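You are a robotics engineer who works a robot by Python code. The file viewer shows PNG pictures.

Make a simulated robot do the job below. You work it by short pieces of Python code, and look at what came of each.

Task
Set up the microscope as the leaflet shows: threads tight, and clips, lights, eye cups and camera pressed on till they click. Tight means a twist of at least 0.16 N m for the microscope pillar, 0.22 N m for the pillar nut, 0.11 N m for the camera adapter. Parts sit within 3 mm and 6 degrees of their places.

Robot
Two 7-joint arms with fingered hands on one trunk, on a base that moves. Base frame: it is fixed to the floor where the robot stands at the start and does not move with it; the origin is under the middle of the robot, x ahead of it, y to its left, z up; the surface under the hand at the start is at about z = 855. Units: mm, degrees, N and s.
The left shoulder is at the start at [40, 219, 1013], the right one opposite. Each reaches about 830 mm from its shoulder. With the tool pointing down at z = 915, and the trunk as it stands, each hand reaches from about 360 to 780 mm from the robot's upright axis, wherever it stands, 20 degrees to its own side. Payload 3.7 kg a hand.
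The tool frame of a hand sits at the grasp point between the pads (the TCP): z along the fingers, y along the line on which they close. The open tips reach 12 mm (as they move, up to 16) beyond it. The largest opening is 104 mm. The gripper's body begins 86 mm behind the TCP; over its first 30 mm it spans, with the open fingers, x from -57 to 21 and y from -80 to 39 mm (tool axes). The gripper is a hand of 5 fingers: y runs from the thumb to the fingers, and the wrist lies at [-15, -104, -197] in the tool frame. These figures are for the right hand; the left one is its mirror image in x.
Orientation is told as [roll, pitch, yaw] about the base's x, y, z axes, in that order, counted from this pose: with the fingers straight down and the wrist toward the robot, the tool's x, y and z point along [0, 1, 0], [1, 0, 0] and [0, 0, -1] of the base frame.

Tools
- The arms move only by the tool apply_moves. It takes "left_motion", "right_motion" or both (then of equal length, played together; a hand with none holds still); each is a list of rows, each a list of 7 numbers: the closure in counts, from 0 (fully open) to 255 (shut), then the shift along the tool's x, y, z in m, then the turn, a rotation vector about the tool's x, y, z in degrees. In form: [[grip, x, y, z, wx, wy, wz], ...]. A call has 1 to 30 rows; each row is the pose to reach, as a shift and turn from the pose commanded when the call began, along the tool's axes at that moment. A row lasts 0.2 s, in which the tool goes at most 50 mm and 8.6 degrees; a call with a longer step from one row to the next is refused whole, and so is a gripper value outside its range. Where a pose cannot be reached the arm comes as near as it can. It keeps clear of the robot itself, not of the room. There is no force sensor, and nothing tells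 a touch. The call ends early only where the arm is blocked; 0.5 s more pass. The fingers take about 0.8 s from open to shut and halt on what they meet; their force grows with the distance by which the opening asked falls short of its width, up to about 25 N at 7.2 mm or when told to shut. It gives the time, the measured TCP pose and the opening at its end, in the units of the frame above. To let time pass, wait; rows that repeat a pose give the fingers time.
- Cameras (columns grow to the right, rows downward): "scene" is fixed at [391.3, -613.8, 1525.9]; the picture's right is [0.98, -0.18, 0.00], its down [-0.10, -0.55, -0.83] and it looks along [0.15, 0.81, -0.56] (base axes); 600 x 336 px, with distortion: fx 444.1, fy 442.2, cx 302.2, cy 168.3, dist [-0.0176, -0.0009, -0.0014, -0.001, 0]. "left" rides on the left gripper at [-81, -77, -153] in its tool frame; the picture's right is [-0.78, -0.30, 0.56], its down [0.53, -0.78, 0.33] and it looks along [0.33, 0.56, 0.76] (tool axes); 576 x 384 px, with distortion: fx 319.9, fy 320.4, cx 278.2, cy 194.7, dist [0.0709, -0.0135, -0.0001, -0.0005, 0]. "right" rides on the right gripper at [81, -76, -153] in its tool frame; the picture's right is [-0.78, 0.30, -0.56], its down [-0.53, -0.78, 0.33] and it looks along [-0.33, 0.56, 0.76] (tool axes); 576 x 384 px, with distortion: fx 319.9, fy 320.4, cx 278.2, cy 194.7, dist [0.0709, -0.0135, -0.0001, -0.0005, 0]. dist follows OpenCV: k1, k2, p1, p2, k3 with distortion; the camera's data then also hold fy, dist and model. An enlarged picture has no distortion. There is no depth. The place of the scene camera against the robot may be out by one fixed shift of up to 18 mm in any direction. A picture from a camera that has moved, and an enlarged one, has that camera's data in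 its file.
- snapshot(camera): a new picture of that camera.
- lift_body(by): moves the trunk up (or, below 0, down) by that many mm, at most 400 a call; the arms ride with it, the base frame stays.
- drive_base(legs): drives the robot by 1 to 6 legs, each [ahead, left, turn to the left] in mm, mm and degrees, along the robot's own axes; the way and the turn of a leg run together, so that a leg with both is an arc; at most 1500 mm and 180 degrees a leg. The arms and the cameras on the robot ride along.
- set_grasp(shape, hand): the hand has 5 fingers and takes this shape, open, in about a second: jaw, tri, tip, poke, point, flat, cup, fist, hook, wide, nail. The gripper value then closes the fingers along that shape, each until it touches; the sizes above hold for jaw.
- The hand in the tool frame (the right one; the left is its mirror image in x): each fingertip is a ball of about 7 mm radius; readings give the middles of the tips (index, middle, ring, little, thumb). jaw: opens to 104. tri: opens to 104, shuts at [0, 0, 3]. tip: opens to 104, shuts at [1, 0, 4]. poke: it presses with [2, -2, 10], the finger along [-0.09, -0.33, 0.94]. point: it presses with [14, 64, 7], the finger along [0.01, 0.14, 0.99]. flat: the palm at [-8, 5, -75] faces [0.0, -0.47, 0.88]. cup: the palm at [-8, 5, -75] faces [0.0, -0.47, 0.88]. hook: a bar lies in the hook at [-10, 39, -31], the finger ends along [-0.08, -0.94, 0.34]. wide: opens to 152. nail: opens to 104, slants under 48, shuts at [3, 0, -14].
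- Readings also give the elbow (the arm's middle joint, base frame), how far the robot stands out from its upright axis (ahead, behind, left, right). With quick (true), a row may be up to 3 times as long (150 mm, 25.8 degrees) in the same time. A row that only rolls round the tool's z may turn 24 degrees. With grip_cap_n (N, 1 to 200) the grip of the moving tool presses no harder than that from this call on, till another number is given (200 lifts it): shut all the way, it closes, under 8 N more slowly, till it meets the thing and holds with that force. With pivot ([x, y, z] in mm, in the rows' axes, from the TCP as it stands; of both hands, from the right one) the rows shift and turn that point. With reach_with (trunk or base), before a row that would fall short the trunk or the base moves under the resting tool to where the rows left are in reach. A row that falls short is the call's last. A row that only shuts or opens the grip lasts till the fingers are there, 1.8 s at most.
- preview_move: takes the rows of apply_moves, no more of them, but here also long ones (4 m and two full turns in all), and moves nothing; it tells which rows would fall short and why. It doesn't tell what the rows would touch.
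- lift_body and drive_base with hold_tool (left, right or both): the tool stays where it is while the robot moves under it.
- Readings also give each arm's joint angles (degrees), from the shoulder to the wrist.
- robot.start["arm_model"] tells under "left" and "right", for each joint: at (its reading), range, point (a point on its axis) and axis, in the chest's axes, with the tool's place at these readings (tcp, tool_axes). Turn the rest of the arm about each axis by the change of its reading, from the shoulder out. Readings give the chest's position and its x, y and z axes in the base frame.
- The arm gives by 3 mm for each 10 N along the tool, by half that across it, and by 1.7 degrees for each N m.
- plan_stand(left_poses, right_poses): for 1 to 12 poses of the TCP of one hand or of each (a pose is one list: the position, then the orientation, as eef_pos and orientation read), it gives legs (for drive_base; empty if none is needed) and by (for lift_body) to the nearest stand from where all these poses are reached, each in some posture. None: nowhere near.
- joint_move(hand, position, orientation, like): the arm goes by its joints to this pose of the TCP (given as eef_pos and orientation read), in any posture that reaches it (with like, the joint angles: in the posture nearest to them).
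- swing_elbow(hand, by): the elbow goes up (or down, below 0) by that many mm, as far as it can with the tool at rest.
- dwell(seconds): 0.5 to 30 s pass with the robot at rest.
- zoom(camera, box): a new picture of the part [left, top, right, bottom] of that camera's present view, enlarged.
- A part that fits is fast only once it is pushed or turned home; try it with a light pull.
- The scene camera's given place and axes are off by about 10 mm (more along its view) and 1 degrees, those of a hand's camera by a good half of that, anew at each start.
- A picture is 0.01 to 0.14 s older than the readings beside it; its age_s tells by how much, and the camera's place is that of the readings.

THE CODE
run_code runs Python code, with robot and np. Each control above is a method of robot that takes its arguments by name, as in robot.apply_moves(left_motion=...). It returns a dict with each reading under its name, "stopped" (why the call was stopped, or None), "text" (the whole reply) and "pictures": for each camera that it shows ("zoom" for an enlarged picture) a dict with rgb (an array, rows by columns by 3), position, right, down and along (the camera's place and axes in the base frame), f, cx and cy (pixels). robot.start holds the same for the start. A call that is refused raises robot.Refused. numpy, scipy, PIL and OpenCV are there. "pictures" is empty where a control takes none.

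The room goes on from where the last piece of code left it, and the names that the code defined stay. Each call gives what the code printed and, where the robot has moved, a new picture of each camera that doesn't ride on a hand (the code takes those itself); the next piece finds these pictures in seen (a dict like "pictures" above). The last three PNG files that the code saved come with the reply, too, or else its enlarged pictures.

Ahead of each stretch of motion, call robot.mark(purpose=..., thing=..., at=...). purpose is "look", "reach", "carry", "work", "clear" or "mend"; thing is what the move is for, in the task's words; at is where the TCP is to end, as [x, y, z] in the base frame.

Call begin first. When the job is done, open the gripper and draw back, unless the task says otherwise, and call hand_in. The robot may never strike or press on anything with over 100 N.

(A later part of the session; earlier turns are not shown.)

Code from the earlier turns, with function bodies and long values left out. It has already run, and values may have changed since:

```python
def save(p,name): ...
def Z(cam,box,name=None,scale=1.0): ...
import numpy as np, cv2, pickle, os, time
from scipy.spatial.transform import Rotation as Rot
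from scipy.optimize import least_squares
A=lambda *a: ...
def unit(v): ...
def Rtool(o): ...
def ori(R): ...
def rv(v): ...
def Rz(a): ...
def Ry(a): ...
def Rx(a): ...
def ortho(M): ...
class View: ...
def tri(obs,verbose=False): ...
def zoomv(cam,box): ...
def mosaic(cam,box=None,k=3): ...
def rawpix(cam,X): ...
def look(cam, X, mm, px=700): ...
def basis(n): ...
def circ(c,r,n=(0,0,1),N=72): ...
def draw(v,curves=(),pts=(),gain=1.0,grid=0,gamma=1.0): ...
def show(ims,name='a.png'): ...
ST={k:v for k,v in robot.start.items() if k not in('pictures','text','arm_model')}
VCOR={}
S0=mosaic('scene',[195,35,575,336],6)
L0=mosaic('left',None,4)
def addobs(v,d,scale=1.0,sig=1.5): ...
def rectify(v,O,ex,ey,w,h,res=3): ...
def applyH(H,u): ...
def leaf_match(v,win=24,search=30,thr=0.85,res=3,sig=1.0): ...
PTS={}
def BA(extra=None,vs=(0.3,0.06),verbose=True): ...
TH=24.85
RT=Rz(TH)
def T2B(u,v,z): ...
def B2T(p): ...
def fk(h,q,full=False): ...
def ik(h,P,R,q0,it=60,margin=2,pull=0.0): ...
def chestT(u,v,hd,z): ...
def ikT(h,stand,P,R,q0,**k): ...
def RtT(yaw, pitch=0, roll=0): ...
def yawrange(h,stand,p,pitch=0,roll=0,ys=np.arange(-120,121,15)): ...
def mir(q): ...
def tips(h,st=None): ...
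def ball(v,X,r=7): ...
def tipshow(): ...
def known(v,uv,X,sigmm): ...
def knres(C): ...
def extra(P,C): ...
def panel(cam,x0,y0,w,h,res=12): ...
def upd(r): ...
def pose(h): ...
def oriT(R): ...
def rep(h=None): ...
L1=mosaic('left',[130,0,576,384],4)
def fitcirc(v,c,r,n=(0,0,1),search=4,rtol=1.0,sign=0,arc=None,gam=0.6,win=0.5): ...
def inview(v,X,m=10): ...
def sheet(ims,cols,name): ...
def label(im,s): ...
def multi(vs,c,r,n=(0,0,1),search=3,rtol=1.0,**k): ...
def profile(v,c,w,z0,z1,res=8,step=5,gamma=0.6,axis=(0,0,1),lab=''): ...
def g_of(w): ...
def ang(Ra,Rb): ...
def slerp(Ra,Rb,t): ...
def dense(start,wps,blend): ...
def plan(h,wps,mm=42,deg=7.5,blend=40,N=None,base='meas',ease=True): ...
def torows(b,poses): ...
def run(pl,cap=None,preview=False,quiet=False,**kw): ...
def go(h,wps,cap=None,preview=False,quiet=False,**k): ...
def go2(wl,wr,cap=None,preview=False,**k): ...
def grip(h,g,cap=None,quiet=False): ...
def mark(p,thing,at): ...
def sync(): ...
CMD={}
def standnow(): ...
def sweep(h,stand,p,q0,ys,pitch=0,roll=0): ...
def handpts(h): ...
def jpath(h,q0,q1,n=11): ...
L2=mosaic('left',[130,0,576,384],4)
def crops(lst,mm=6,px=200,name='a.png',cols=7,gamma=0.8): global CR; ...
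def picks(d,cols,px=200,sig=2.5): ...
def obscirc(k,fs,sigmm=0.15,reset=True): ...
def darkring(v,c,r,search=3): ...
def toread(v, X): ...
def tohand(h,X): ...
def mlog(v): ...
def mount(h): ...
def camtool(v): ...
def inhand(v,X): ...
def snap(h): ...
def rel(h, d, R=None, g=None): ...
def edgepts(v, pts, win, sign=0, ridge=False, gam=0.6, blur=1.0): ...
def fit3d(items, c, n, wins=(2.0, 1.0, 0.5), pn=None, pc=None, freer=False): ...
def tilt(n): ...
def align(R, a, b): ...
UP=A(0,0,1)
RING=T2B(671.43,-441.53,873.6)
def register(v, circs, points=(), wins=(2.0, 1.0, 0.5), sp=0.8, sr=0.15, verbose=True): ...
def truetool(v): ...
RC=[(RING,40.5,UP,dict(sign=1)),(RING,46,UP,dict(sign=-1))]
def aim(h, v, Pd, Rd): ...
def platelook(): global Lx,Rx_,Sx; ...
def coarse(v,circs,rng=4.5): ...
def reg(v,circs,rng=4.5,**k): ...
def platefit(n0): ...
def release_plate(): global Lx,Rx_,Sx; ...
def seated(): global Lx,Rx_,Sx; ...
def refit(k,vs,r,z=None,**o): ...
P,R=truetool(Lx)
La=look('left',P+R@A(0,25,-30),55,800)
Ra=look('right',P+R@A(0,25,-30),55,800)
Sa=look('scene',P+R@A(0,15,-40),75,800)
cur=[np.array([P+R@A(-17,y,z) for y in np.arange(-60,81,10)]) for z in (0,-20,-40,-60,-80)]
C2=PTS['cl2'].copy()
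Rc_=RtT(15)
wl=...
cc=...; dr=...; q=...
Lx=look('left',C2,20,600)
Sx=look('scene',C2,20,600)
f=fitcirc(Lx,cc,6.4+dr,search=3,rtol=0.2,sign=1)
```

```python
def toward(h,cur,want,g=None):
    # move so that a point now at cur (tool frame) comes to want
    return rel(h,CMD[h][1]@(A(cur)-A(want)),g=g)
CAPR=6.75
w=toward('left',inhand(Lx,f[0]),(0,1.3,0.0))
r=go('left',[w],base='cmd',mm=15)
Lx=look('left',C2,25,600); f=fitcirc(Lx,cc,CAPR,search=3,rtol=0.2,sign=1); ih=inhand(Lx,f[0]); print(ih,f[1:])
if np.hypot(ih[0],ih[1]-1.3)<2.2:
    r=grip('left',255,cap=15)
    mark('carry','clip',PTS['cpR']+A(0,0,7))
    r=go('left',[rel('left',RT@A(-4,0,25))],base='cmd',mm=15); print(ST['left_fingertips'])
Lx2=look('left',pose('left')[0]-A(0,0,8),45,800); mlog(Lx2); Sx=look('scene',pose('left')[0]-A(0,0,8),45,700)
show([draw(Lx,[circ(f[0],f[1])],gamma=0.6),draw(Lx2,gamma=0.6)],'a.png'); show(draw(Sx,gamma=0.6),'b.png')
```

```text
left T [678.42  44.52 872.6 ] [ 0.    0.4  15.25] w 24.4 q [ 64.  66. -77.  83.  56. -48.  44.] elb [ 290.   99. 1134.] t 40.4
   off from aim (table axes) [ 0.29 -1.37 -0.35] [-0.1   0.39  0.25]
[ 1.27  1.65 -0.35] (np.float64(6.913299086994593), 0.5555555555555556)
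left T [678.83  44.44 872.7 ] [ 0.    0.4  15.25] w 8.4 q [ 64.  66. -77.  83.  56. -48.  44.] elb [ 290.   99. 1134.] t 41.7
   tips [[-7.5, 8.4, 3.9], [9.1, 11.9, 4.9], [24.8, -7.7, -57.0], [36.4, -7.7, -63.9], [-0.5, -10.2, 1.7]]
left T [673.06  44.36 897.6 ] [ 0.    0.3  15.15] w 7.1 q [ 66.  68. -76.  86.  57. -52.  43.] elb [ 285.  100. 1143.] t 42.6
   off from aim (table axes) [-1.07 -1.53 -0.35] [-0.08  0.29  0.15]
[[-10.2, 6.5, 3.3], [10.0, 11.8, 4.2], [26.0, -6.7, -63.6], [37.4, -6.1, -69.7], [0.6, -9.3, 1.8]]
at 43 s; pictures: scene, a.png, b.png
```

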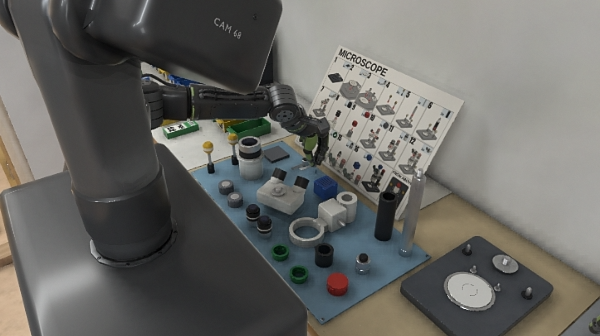

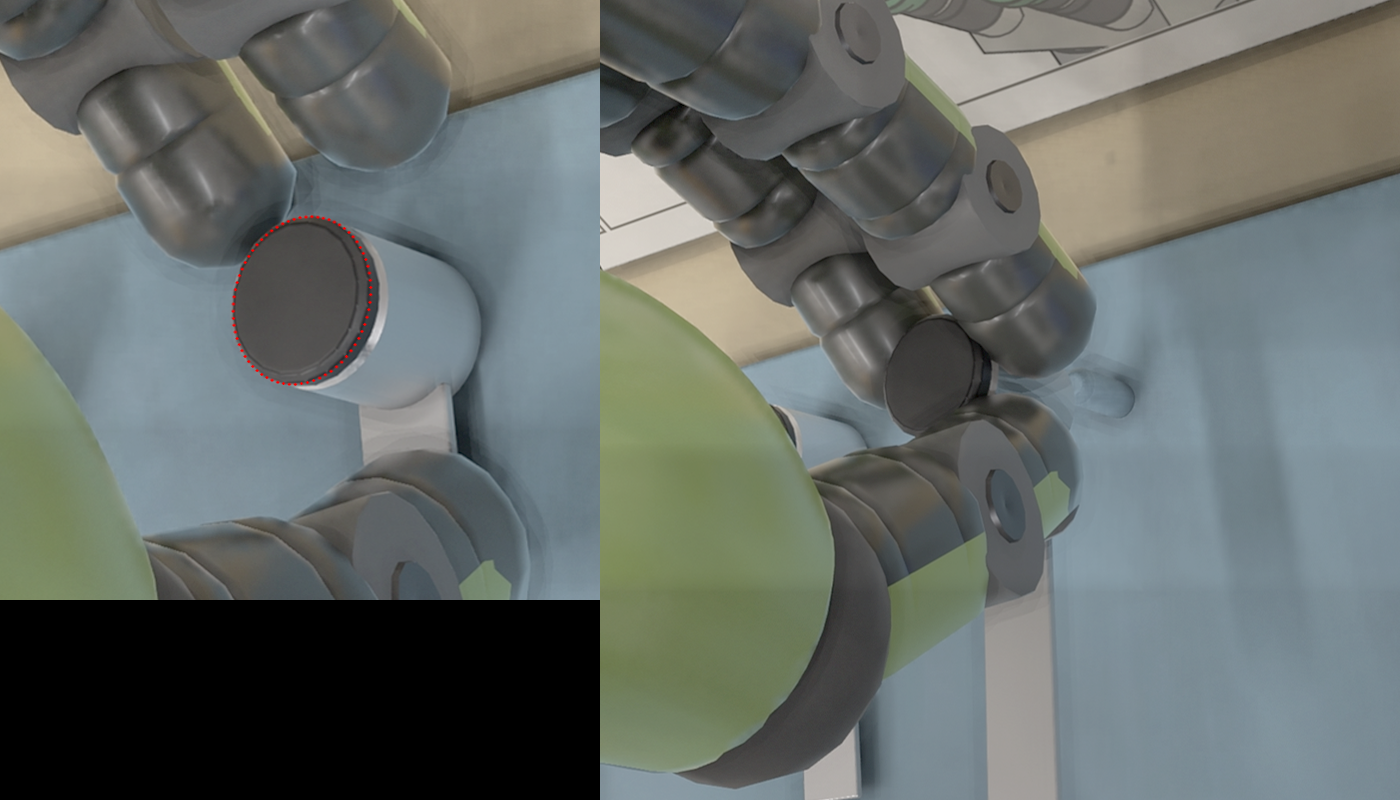

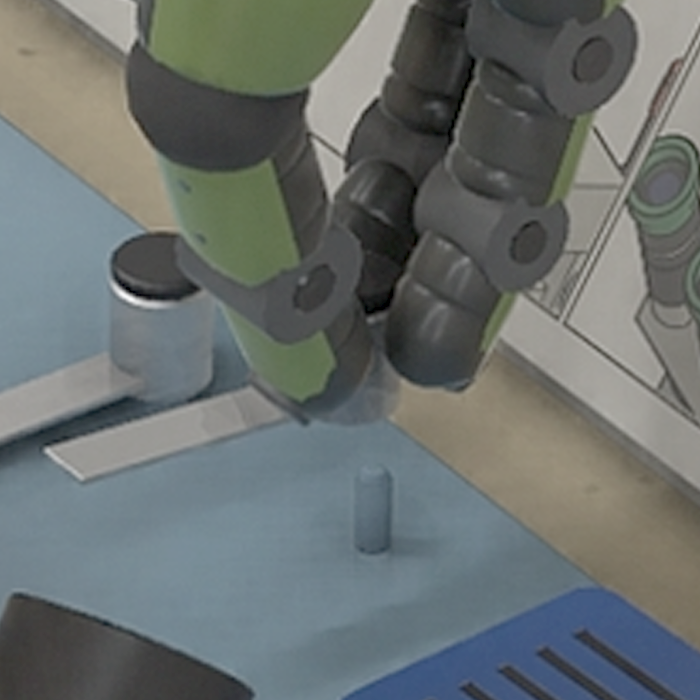

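```python
zb=857.6
cs=[B2T(L2.onz(p,zb)-cc) for p in[(1416,626),(1471,588),(1246,472),(1297,438)]]; print(np.array(cs))
P,R=camtool(Lx2)
La=look('left',P+R@A(0,-18,8),40,900); Sa=look('scene',P+R@A(0,-15,8),36,900)
show([draw(La,gamma=0.6,grid=50),draw(Sa,gamma=0.6,grid=50)],'a.png')
```

```text
[[-44.2    4.54 -14.95]
 [-44.11  -4.12 -14.95]
 [ -6.24   4.35 -14.95]
 [ -6.82  -4.48 -14.95]]
at 43 s; pictures: a.png
```

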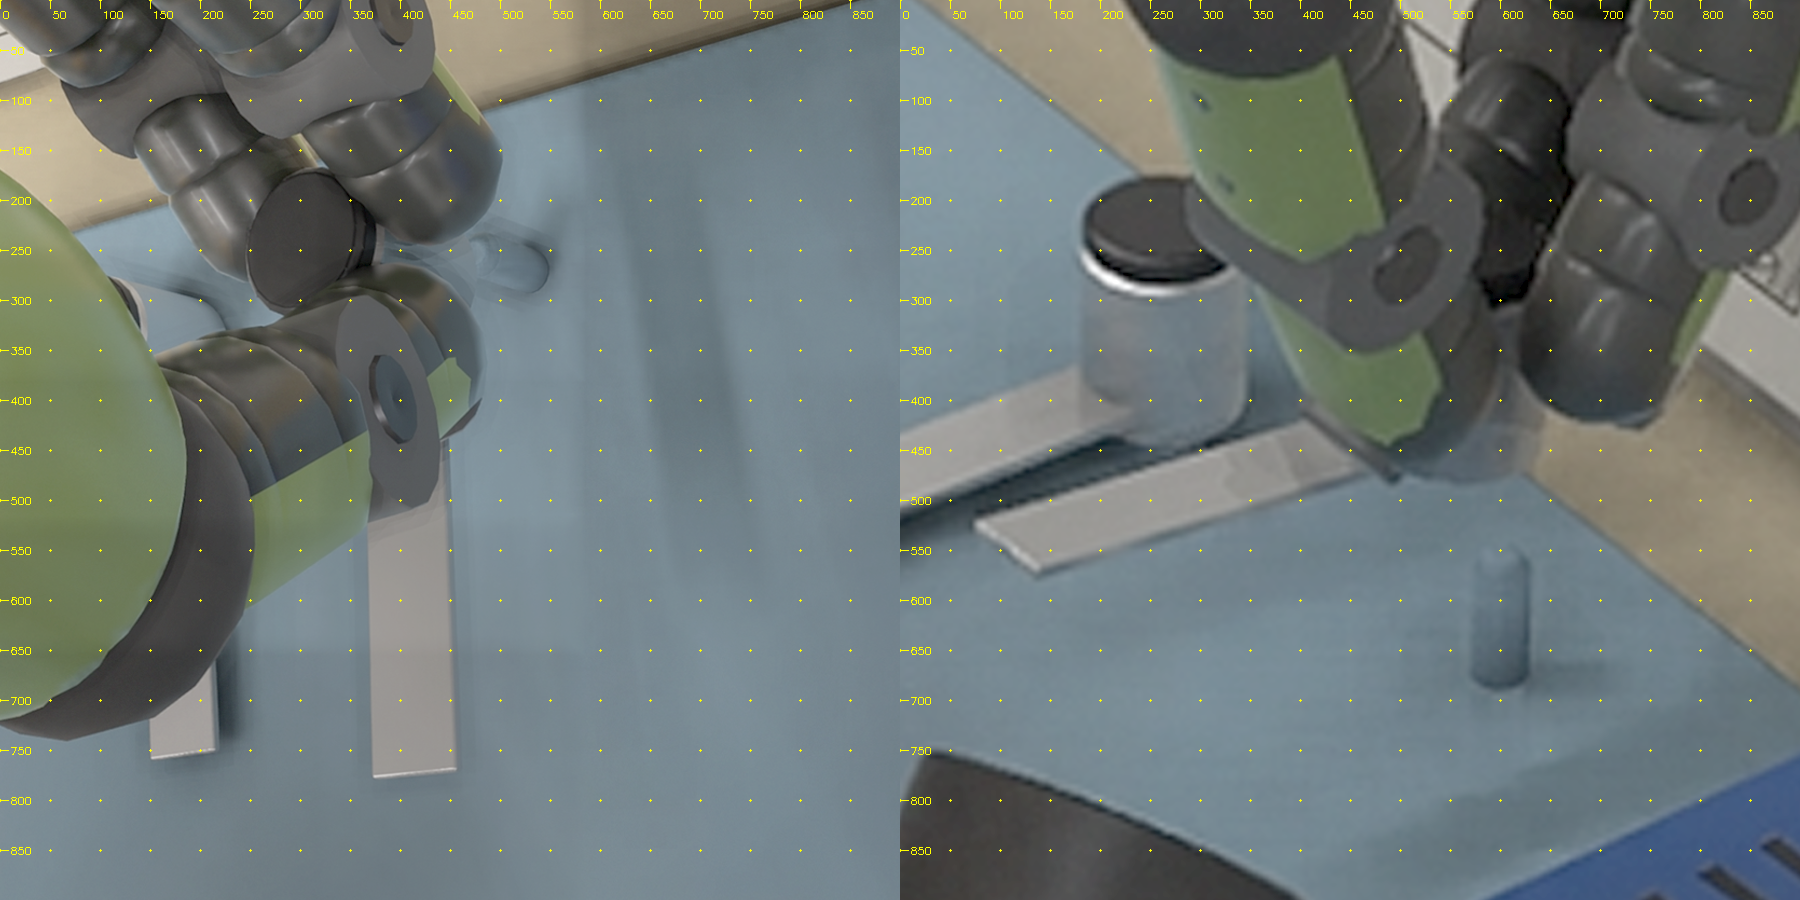

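```python
lib9=r'''
def fitbody(c,R,edges=(),points=(),wins=(1.5,0.8,0.5),pc=None,pr=None,freeview=None):
    # edges: (view, polyline in body frame, options); points: (view, uv, body point)
    c=A(c); R=R.copy(); c00=c.copy(); R00=R.copy()
    for win in ((None,) if points else ())+tuple(wins):
        E=[]
        if win:
            for it in edges:
                v,pl=it[:2]; o=dict(it[2]) if len(it)>2 else {}; m=o.pop('mask',None)
                e,nn,ok,sc=edgepts(v,c+pl@R.T,win,**o)
                if m is not None: ok&=m(v.proj(c+pl@R.T))
                E.append((v,pl[ok],e[ok],nn[ok],sc))
        npri=6+2*len(points)
        def res(x):
            Q=rv(x[3:])@R; cc=c+x[:3]
            out=[((v.proj(cc+pl@Q.T)-e)*nn).sum(1)/sc for v,pl,e,nn,sc in E]
            out+=[(v.proj(cc+Q@A(p))-A(uv))/(v.f/np.linalg.norm(cc-v.pose()[0]))*2 for v,uv,p in points]
            out+=[RT.T@(cc-c00)*(0.1/A(pc) if pc is not None else 0.1/30),RT.T@Rot.from_matrix(Q@R00.T).as_rotvec(degrees=True)*(0.1/A(pr) if pr is not None else 0.1/30)]
            return np.concatenate(out)
        def loss(z):
            r=np.array([np.log1p(z),1/(1+z),-1/(1+z)**2]); r[0,-npri:]=z[-npri:]; r[1,-npri:]=1; r[2,-npri:]=0; return r
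        o=least_squares(res,np.zeros(6),loss=loss,f_scale=max(0.08,(win or 1)/6)); c=c+o.x[:3]; R=rv(o.x[3:])@R
    k=np.cumsum([0]+[len(e[1]) for e in E]); q=[int((np.abs(o.fun[k[i]:k[i+1]])<0.2).sum()) for i in range(len(E))]
    return c,R,q,o.fun[k[-1]:-6]/2
def seg(a,b,n=20): return np.linspace(A(a),A(b),n)
def eul(R): return Rot.from_matrix(RT.T@R).as_euler('xyz',degrees=True)
def regpts(v,pts,sp=1.0,sr=0.12):
    def res(x):
        VCOR[v.key]=x
        return np.concatenate([(w.proj(X)-A(uv))/(w.f/np.linalg.norm(X-w.pose()[0]))/0.15 for w,uv,X in pts]+[x/A([sp]*3+[sr]*3)])
    o=least_squares(res,np.zeros(6)); VCOR[v.key]=o.x; print(' reg',v.cam,o.x,o.fun[:-6]*0.15)
'''
open('lib9.py','w').write(lib9); exec(lib9)
regpts(La,[(La,(152,758),L2.onz((1132,817),zb)),(La,(215,750),L2.onz((1181,784),zb))])
CLIP=dict(cap=circ((0,0,17.9),6.75),top=circ((0,0,18.5),6.1),bl=A(-44.15,4.33,3),br=A(-44.15,-4.33,3),el=seg((-44,4.33,3),(-16,4.33,3)),er=seg((-44,-4.33,3),(-16,-4.33,3)),bot=circ((0,0,0),6.8))
P,R=truetool(La); c0=P+R@A(2,2,18)
pts=[(La,(373,777),CLIP['bl']),(La,(456,770),CLIP['br']),(Sa,(76,523),CLIP['bl']),(Sa,(137,572),CLIP['br']),(La,(300,238),(0,0,18.5))]
c,Rb,q,rs=fitbody(c0,RT,[(v,CLIP[k]) for v in(La,Sa) for k in('el','er')]+[(La,CLIP['cap'])],pts); print(B2T(c),eul(Rb),q,rs)
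def drawclip(v,c,Rb,**k): return draw(v,[c+CLIP[k]@Rb.T for k in('cap','el','er','bot')],gamma=0.6,**k)
show([drawclip(La,c,Rb),drawclip(Sa,c,Rb)],'a.png'); print(R.T@(c-P),R.T@(c+Rb@A(0,0,14)-P))
```

```text
reg left [-0.32  0.21 -0.18 -0.02 -0.02  0.01] [-0.04  0.03  0.03 -0.03]
[673.98  48.52 879.1 ] [-1.11  5.28  0.07] [11, 11, 19, 20, 38] [ 0.24  0.07  0.26 -0.32 -0.52 -0.16 -0.37 -0.14  0.01 -0.26]
[ 3.1   1.72 17.67] [3.03 2.97 3.73]
at 43 s; pictures: a.png
```

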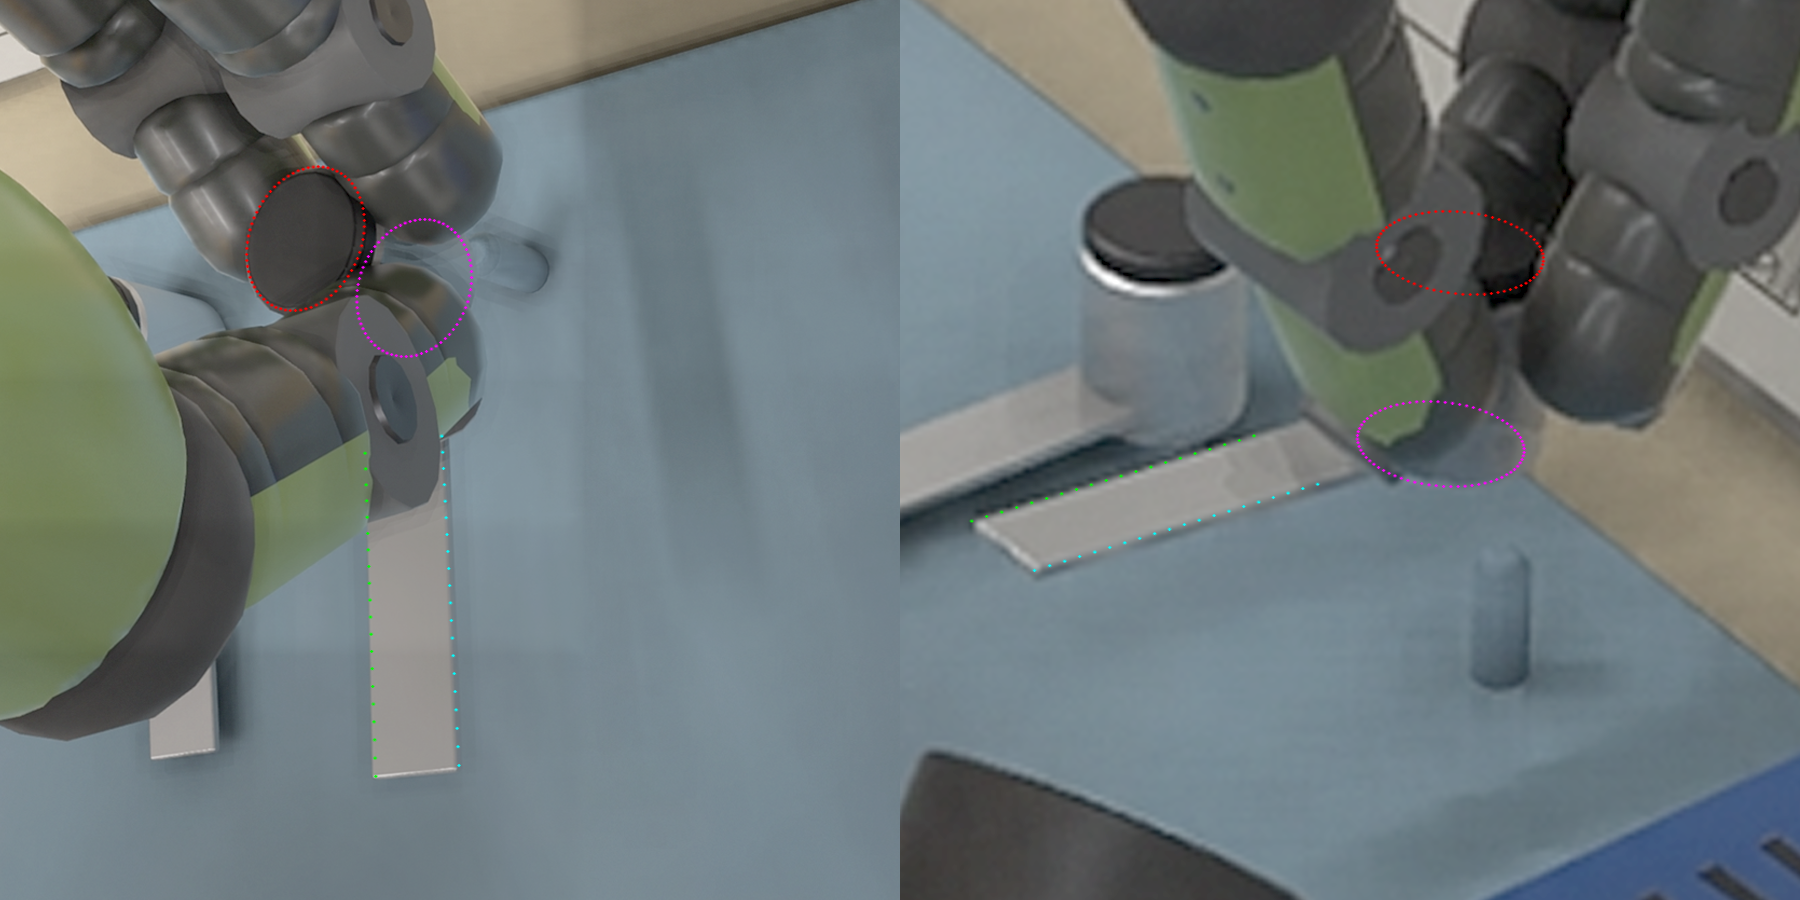

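```python
HB=(R.T@(c-P),R.T@Rb)      # held body in the tool frame
def toolfor(c,Rb,hb=None):
    hb=HB if hb is None else hb; Rt=Rb@hb[1].T; return A(c)-Rt@hb[0],Rt
BAX=Rz(TH-0.2)
Pd,Rd=toolfor(PTS['cpR']+A(0,0,5),BAX); print(B2T(Pd),oriT(Rd))
wl=[(T2B(660,40,1000),None),(T2B(560,-140,1020),None),(T2B(560,-390,1000),Rd),(Pd+A(0,0,45),Rd),(Pd,Rd)]
go('left',wl,base='cmd',preview=True,blend=50)
r=go('left',wl,base='cmd',blend=50)
def looks(X,mm,cams=('left','scene','right'),px=800):
    vs=[look(c,X,mm,px) for c in cams]
    for v in vs:
        if v.cam!='scene': mlog(v)
    return vs
La,Sa,Ra=looks(PTS['cpR']+RT@A(-15,5,5),45,px=900)
PC=[(RING+A(0,0,2.5),13.64-0.25,UP,dict(sign=-1)),(RING+A(0,0,2.5),13.64+0.25,UP,dict(sign=1)),(RING,46,UP,dict(sign=-1))]
COL={k:(T2B(*p),r,UP,dict(sign=-1)) for k,p,r in[('cpL',(718.87,-414.57,873.3),5.92),('cpR',(718.65,-468.65,873.3),5.92)]}
for v in(La,Ra): reg(v,[RC[1],COL['cpL'],COL['cpR']])
P,R=truetool(La); c=P+R@HB[0]; Rb=R@HB[1]; print(B2T(c-PTS['cpR']),eul(Rb))
show([drawclip(v,c,Rb,pts=[PTS['cpR'],PTS['cpL']],grid=50) for v in(La,Sa)],'a.png'); show(drawclip(Ra,c,Rb,pts=[PTS['cpR'],PTS['cpL']],grid=50),'b.png')
```

```text
[ 716.2  -472.46  908.48] [-0.26 -5.13 14.9 ]
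20 rows: every row is in reach
left fingertips at the last pose, as now bent (base frame): [[859.0, -132.0, 906.0], [852.0, -113.0, 905.0], [823.0, -117.0, 971.0], [816.0, -108.0, 977.0], [842.0, -135.0, 906.0]]
left T [ 717.83 -472.18  909.1 ] [-0.2  -4.5  14.95] w 6.9 q [ 79.  -3. -93.  64.  39. -80.  90.] elb [ 467. -225. 1139.] t 47.9
   off from aim (table axes) [1.63 0.27 0.62] [-0.1   0.62  0.06]
 reg left [ 0.52 -2.65  1.13  0.15  0.02 -0.06] [24, 0, 69] []
 reg right [-0.84  0.65  0.12 -0.04 -0.08 -0.02] [41, 78, 72] []
[ 2.67 -0.84  6.81] [-0.15  0.41 -0.21]
at 48 s; pictures: scene, a.png, b.png
```

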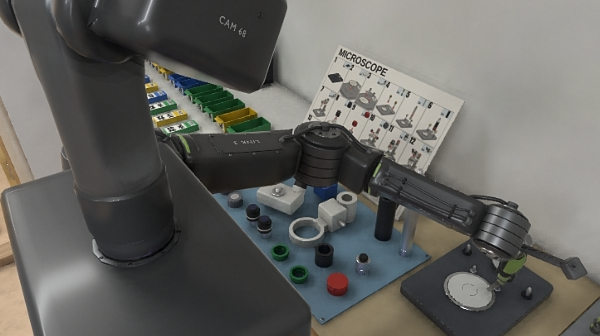

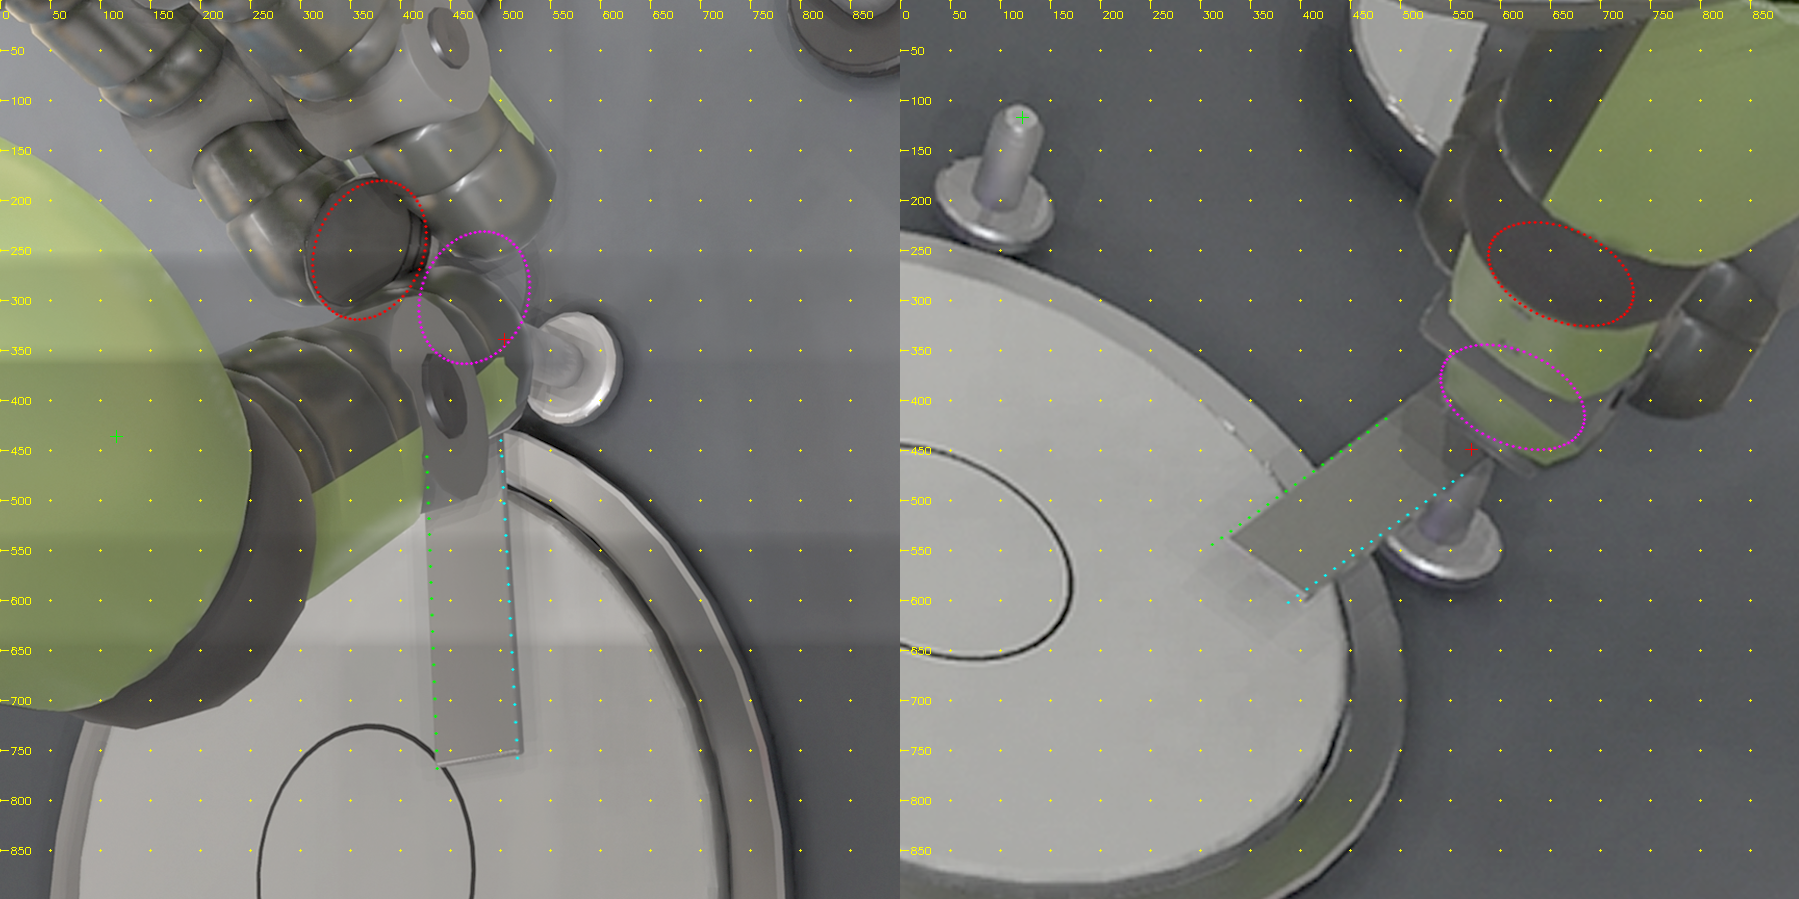

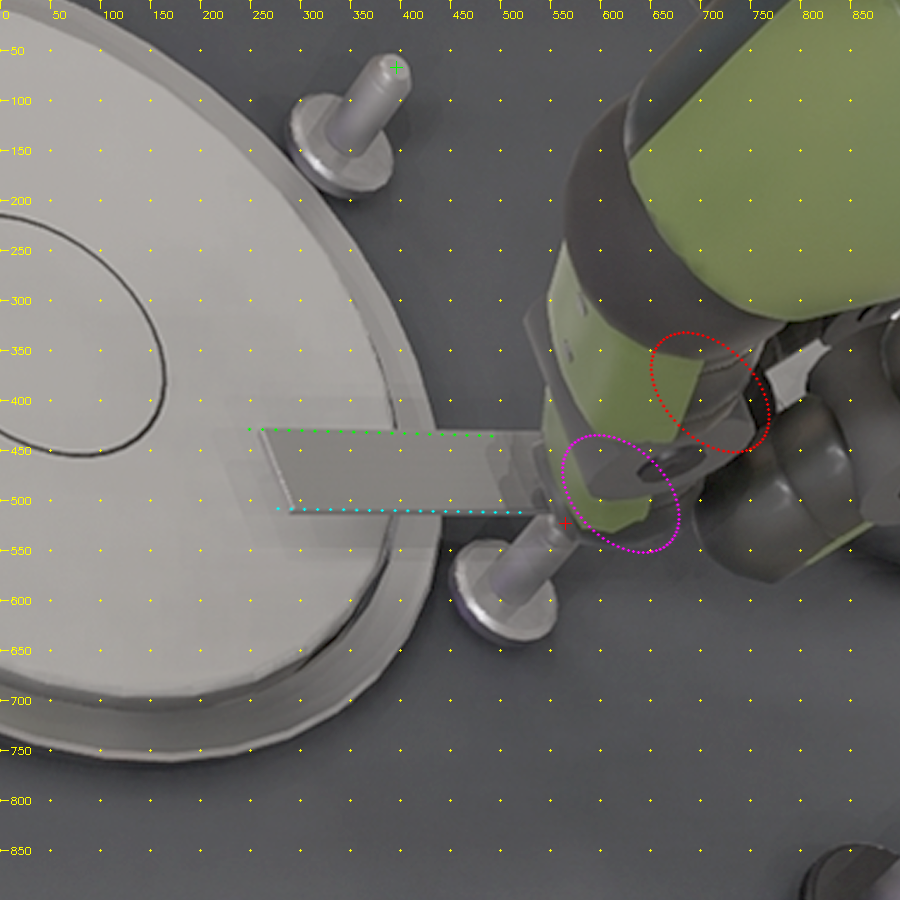

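```python
pts=[(La,(437,765),CLIP['bl']),(La,(522,752),CLIP['br']),(Sa,(329,540),CLIP['bl']),(Sa,(406,595),CLIP['br']),(Ra,(260,428),CLIP['bl']),(Ra,(291,511),CLIP['br']),(La,(356,242),(0,0,18.5))]
c,Rb,q,rs=fitbody(c,Rb,[(v,CLIP[k]) for v in(La,Sa,Ra) for k in('el','er')]+[(La,CLIP['top'])],pts,wins=(0.6,0.4)); print(B2T(c-PTS['cpR']),eul(Rb),q,rs)
for k,i in(('bl',(0,2,4)),('br',(1,3,5))): print(B2T(tri([pts[j][:2] for j in i],True)-PTS['cpR']))
print(R.T@(c-P),R.T@(c+Rb@A(0,0,14)-P))
z=La.around(c+Rb@A(0,0,12),16,700); z2=Ra.around(c+Rb@A(0,0,6),20,700)
show([draw(v,[c+CLIP[k]@Rb.T for k in('top','el','er','bot')],gamma=0.5,grid=50) for v in(z,z2)],'a.png')
```

```text
[ 2.74 -0.46  7.97] [0.87 1.37 2.  ] [17, 7, 16, 5, 16, 15, 39] [-0.02  0.15 -0.34 -0.02 -0.12  0.06 -0.01  0.35  0.12  0.15  0.13 -0.07  0.03 -0.21]
[ 810.51 -138.58  898.09] [0.07, 0.1, 0.17]
[-41.37   2.34  12.07]
[ 814.4  -146.41  897.97] [0.25, 0.32, 0.13]
[-41.13  -6.4   11.95]
[ 3.44  1.98 16.52] [3.08 3.4  2.6 ]
at 48 s; pictures: a.png
```

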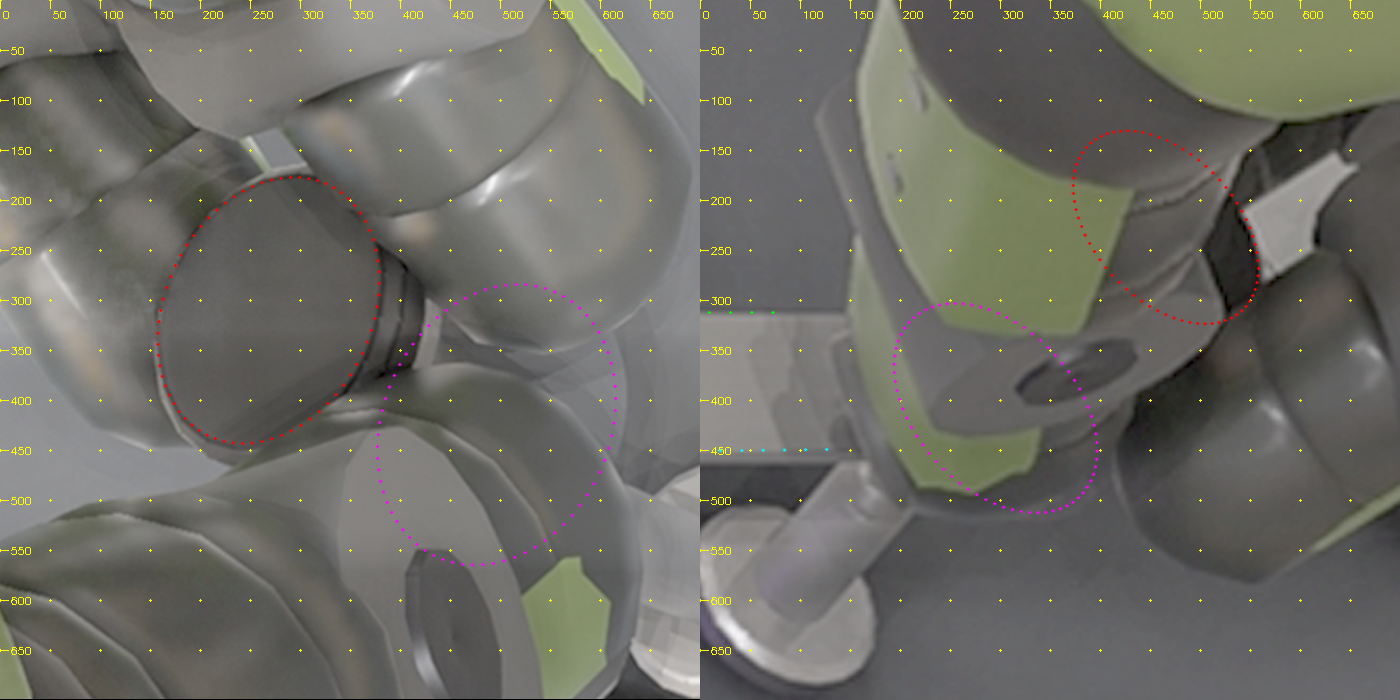

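```python
HB=(R.T@(c-P),R.T@Rb)
Pd,Rd=toolfor(PTS['cpR']+A(0,0,1.5),BAX)
r=go('left',[aim('left',La,Pd,Rd)],base='cmd',mm=5)
CLIP['et']=seg(CLIP['bl'],CLIP['br'],12)[1:-1]
def clipfit(pin,regs,wins=(1.0,0.6,0.4)):
    global La,Sa,Ra,P,R
    La,Sa,Ra=looks(PTS[pin]+RT@A(-15,5 if pin=='cpR' else -8,3),45,px=900)
    for v in(La,Ra): reg(v,regs)
    P,R=truetool(La); c=P+R@HB[0]; Rb=R@HB[1]; print('by hand',B2T(c-PTS[pin]),eul(Rb))
    c,Rb,q,rs=fitbody(c,Rb,[(v,CLIP[k]) for v in(La,Sa,Ra) for k in('el','er','et')]+[(La,CLIP['top'])],wins=wins,pc=(1,1,1),pr=(2,2,2)); print('fit',B2T(c-PTS[pin]),eul(Rb),q,'in hand',R.T@(c-P))
    ims=[draw(v,[c+CLIP[k]@Rb.T for k in('top','el','er','bot','et')],[PTS['cpR'],PTS['cpL']],gamma=0.6) for v in(La,Sa,Ra)]; show(ims[:2],'a.png'); show(ims[2],'b.png')
    return c,Rb
c,Rb=clipfit('cpR',[RC[1],COL['cpL'],COL['cpR']])
```

```text
left T [ 713.52 -471.51  902.5 ] [-1.2  -6.2  12.65] w 5.3 q [ 78.  -1. -94.  68.  37. -78.  91.] elb [ 469. -214. 1133.] t 48.8
   off from aim (table axes) [0.6  0.15 0.5 ] [ 0.2   0.11 -0.14]
 reg left [ 0.36 -1.91  0.05  0.09 -0.   -0.04] [24, 1, 46] []
 reg right [-0.97  0.5   0.18 -0.03 -0.08 -0.02] [41, 75, 57] []
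by hand [ 0.08  0.6  -0.33] [ 0.4  -0.36 -0.36]
fit [ 0.22  0.49 -0.61] [ 0.95 -0.98  0.3 ] [17, 12, 5, 18, 8, 10, 19, 13, 10, 33] in hand [ 3.3   2.06 16.82]
at 49 s; pictures: scene, a.png, b.png
```

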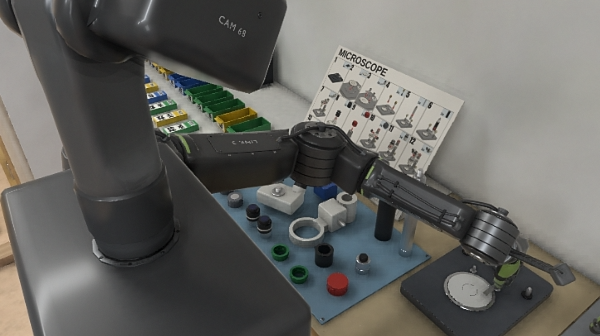

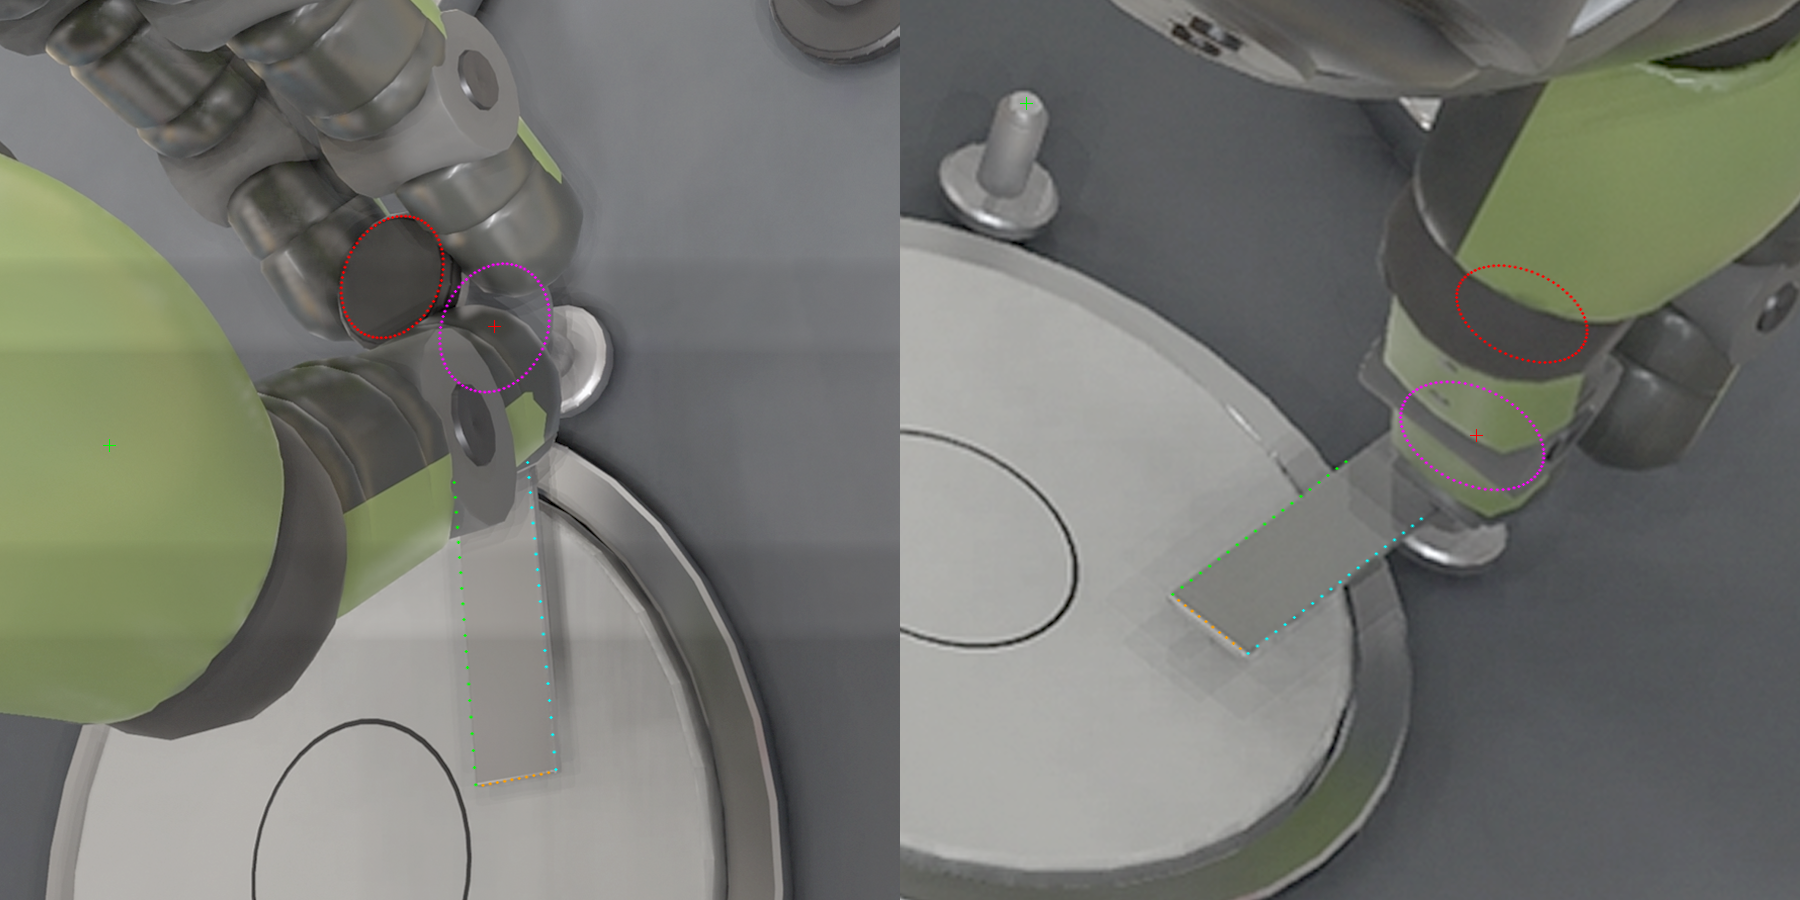

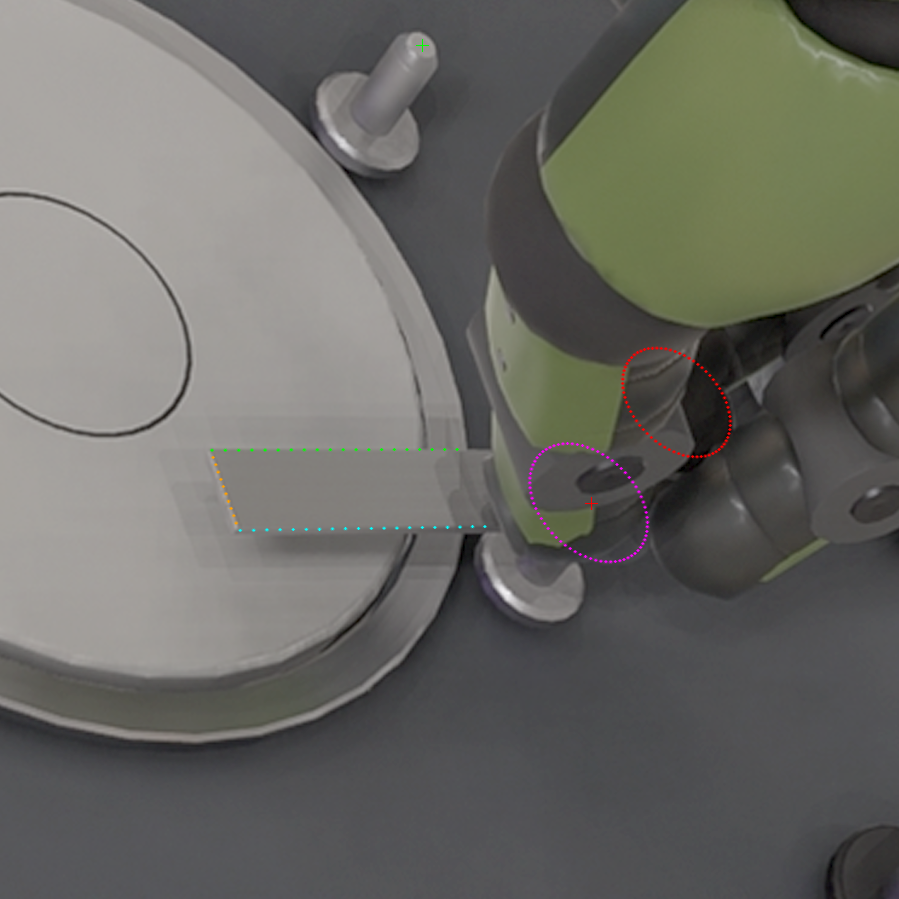

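```python
HB=(R.T@(c-P),R.T@Rb)
mark('work','clip',P+A(0,0,-12))
r=go('left',[rel('left',RT@A(-0.2,-0.4,-8))],base='cmd',mm=4); print(ST['left_fingertips'])
c,Rb=clipfit('cpR',[RC[1],COL['cpL']])
```

```text
left T [ 714.12 -470.68  893.7 ] [-1.1  -6.2  12.85] w 5.7 q [ 77.  -2. -95.  67.  36. -78.  92.] elb [ 467. -212. 1126.] t 50.0
   off from aim (table axes) [ 1.4   1.37 -0.3 ] [0.3  0.14 0.07]
[[-9.4, 4.0, 2.8], [10.6, 11.2, 3.0], [25.4, -3.8, -66.6], [36.5, -5.4, -69.6], [1.4, -7.8, 2.1]]
 reg left [ 0.05 -1.65 -0.41  0.07 -0.03  0.02] [21, 0] []
 reg right [-0.78  0.63  0.03 -0.05 -0.07 -0.03] [36, 78] []
by hand [-0.31  0.11 -8.39] [ 1.01 -0.97  0.47]
fit [-0.27  0.11 -7.16] [ 1.37 -2.94 -1.21] [15, 4, 7, 9, 6, 10, 4, 9, 9, 36] in hand [ 3.27  2.23 15.6 ]
at 50 s; pictures: scene, a.png, b.png
```

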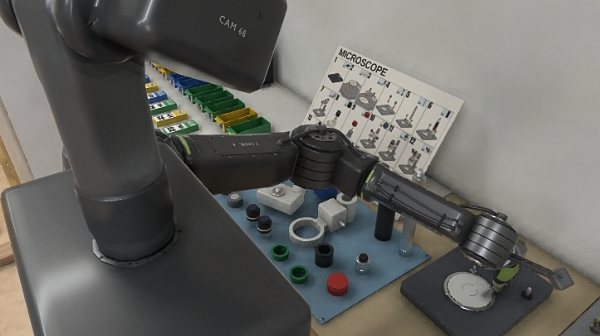

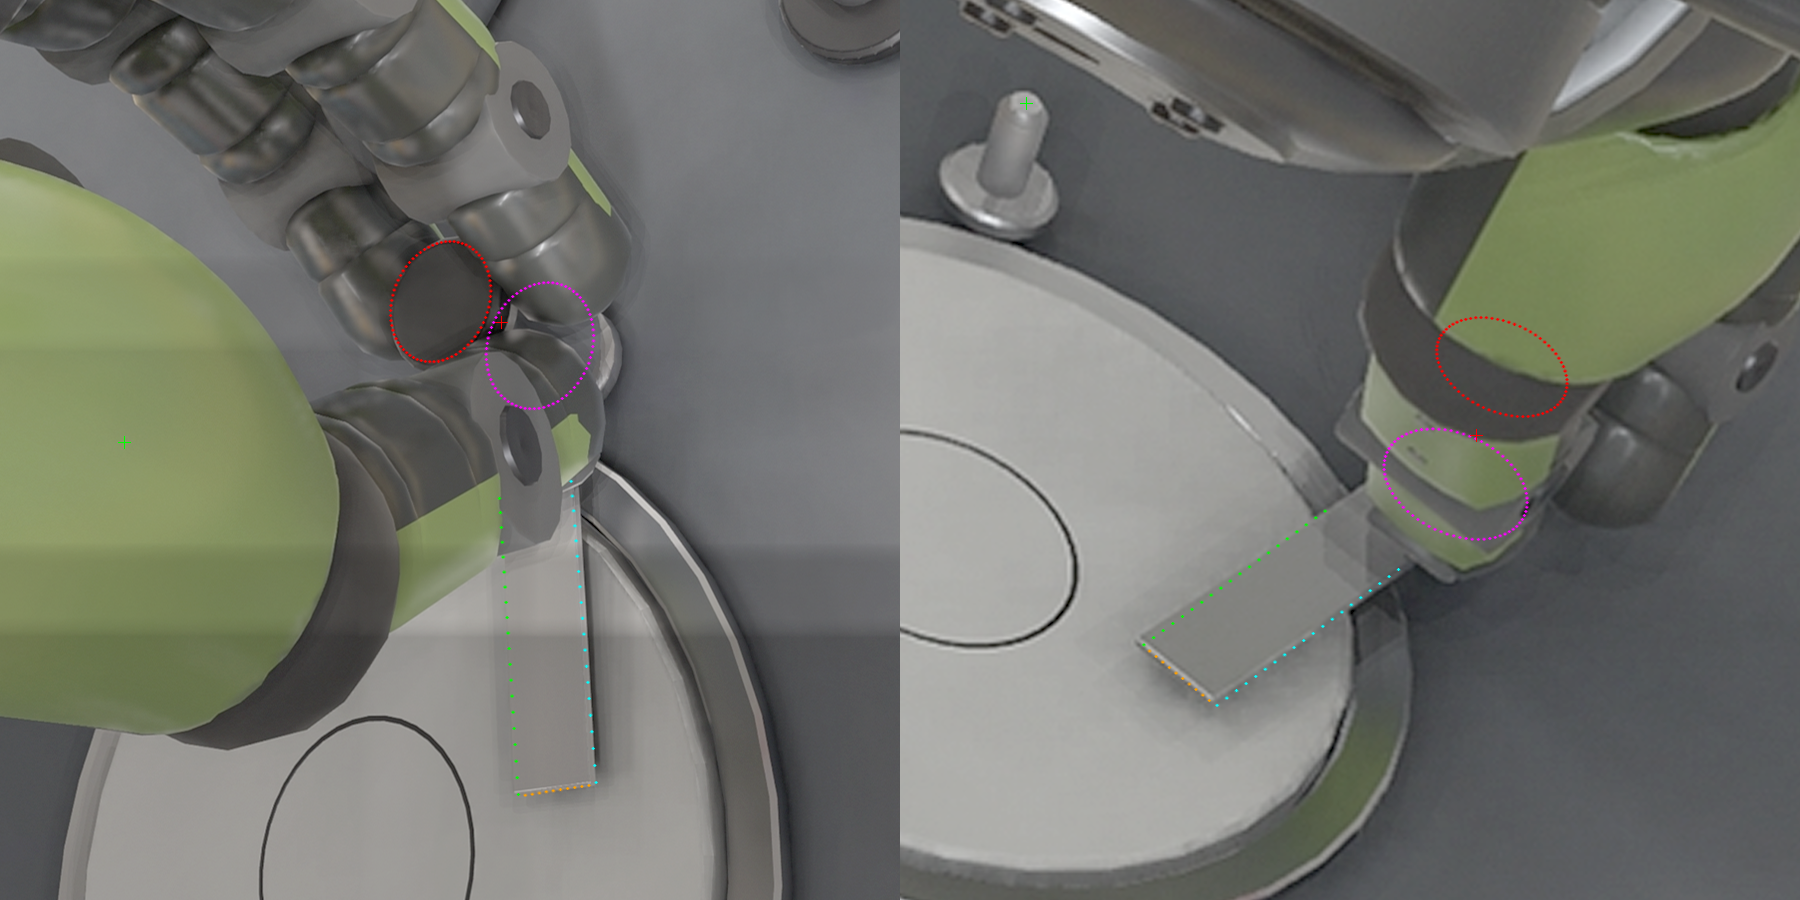

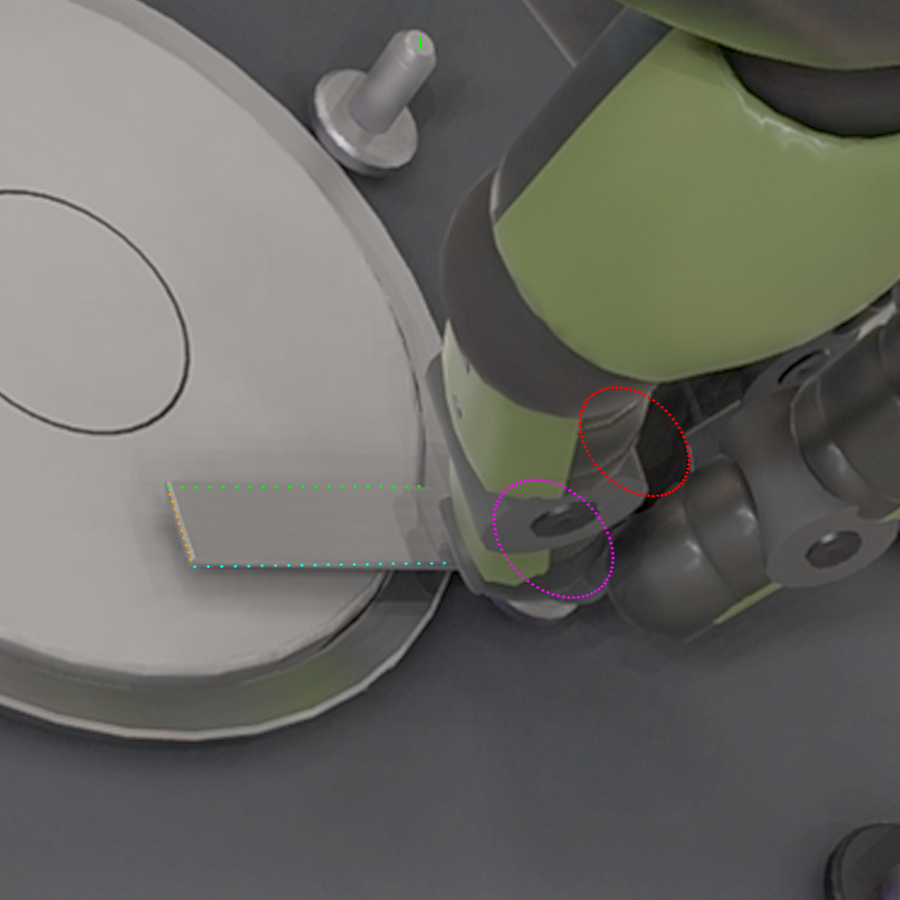

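```python
HB=(R.T@(c-P),R.T@Rb)
r=go('left',[rel('left',RT@A(0,0,-9.5))],base='cmd',mm=4,cap=20); print(ST['left_fingertips'])
La,Sa,Ra=looks(PTS['cpR']+RT@A(-15,5,0),45,px=900)
for v in(La,Ra): reg(v,[RC[1],COL['cpL']]+PC[:2])
P,R=truetool(La); print(B2T(P-CMD['left'][0]),B2T(P))
show([draw(v,gamma=0.6,grid=50) for v in(La,Sa)],'a.png'); show(draw(Ra,gamma=0.6,grid=50),'b.png')
```

```text
left T [ 711.05 -469.7   890.2 ] [-0.9  -6.3  13.15] w 5.5 q [ 75.  -2. -92.  67.  33. -79.  90.] elb [ 467. -215. 1117.] t 51.0
   off from aim (table axes) [-1.67  2.36  5.7 ] [0.51 0.09 0.39]
[[-9.3, 4.2, 2.3], [9.5, 12.1, 4.3], [25.4, -3.8, -66.6], [36.5, -5.4, -69.6], [0.0, -5.7, 1.4]]
 reg left [ 0.28 -1.38  0.26  0.07  0.    0.01] [21, 0, 47, 44] []
 reg right [ 0.4   0.86  0.07 -0.01  0.05 -0.01] [33, 76, 56, 56] []
[1.4  1.26 5.95] [ 714.11 -470.8   890.45]
at 51 s; pictures: scene, a.png, b.png
```

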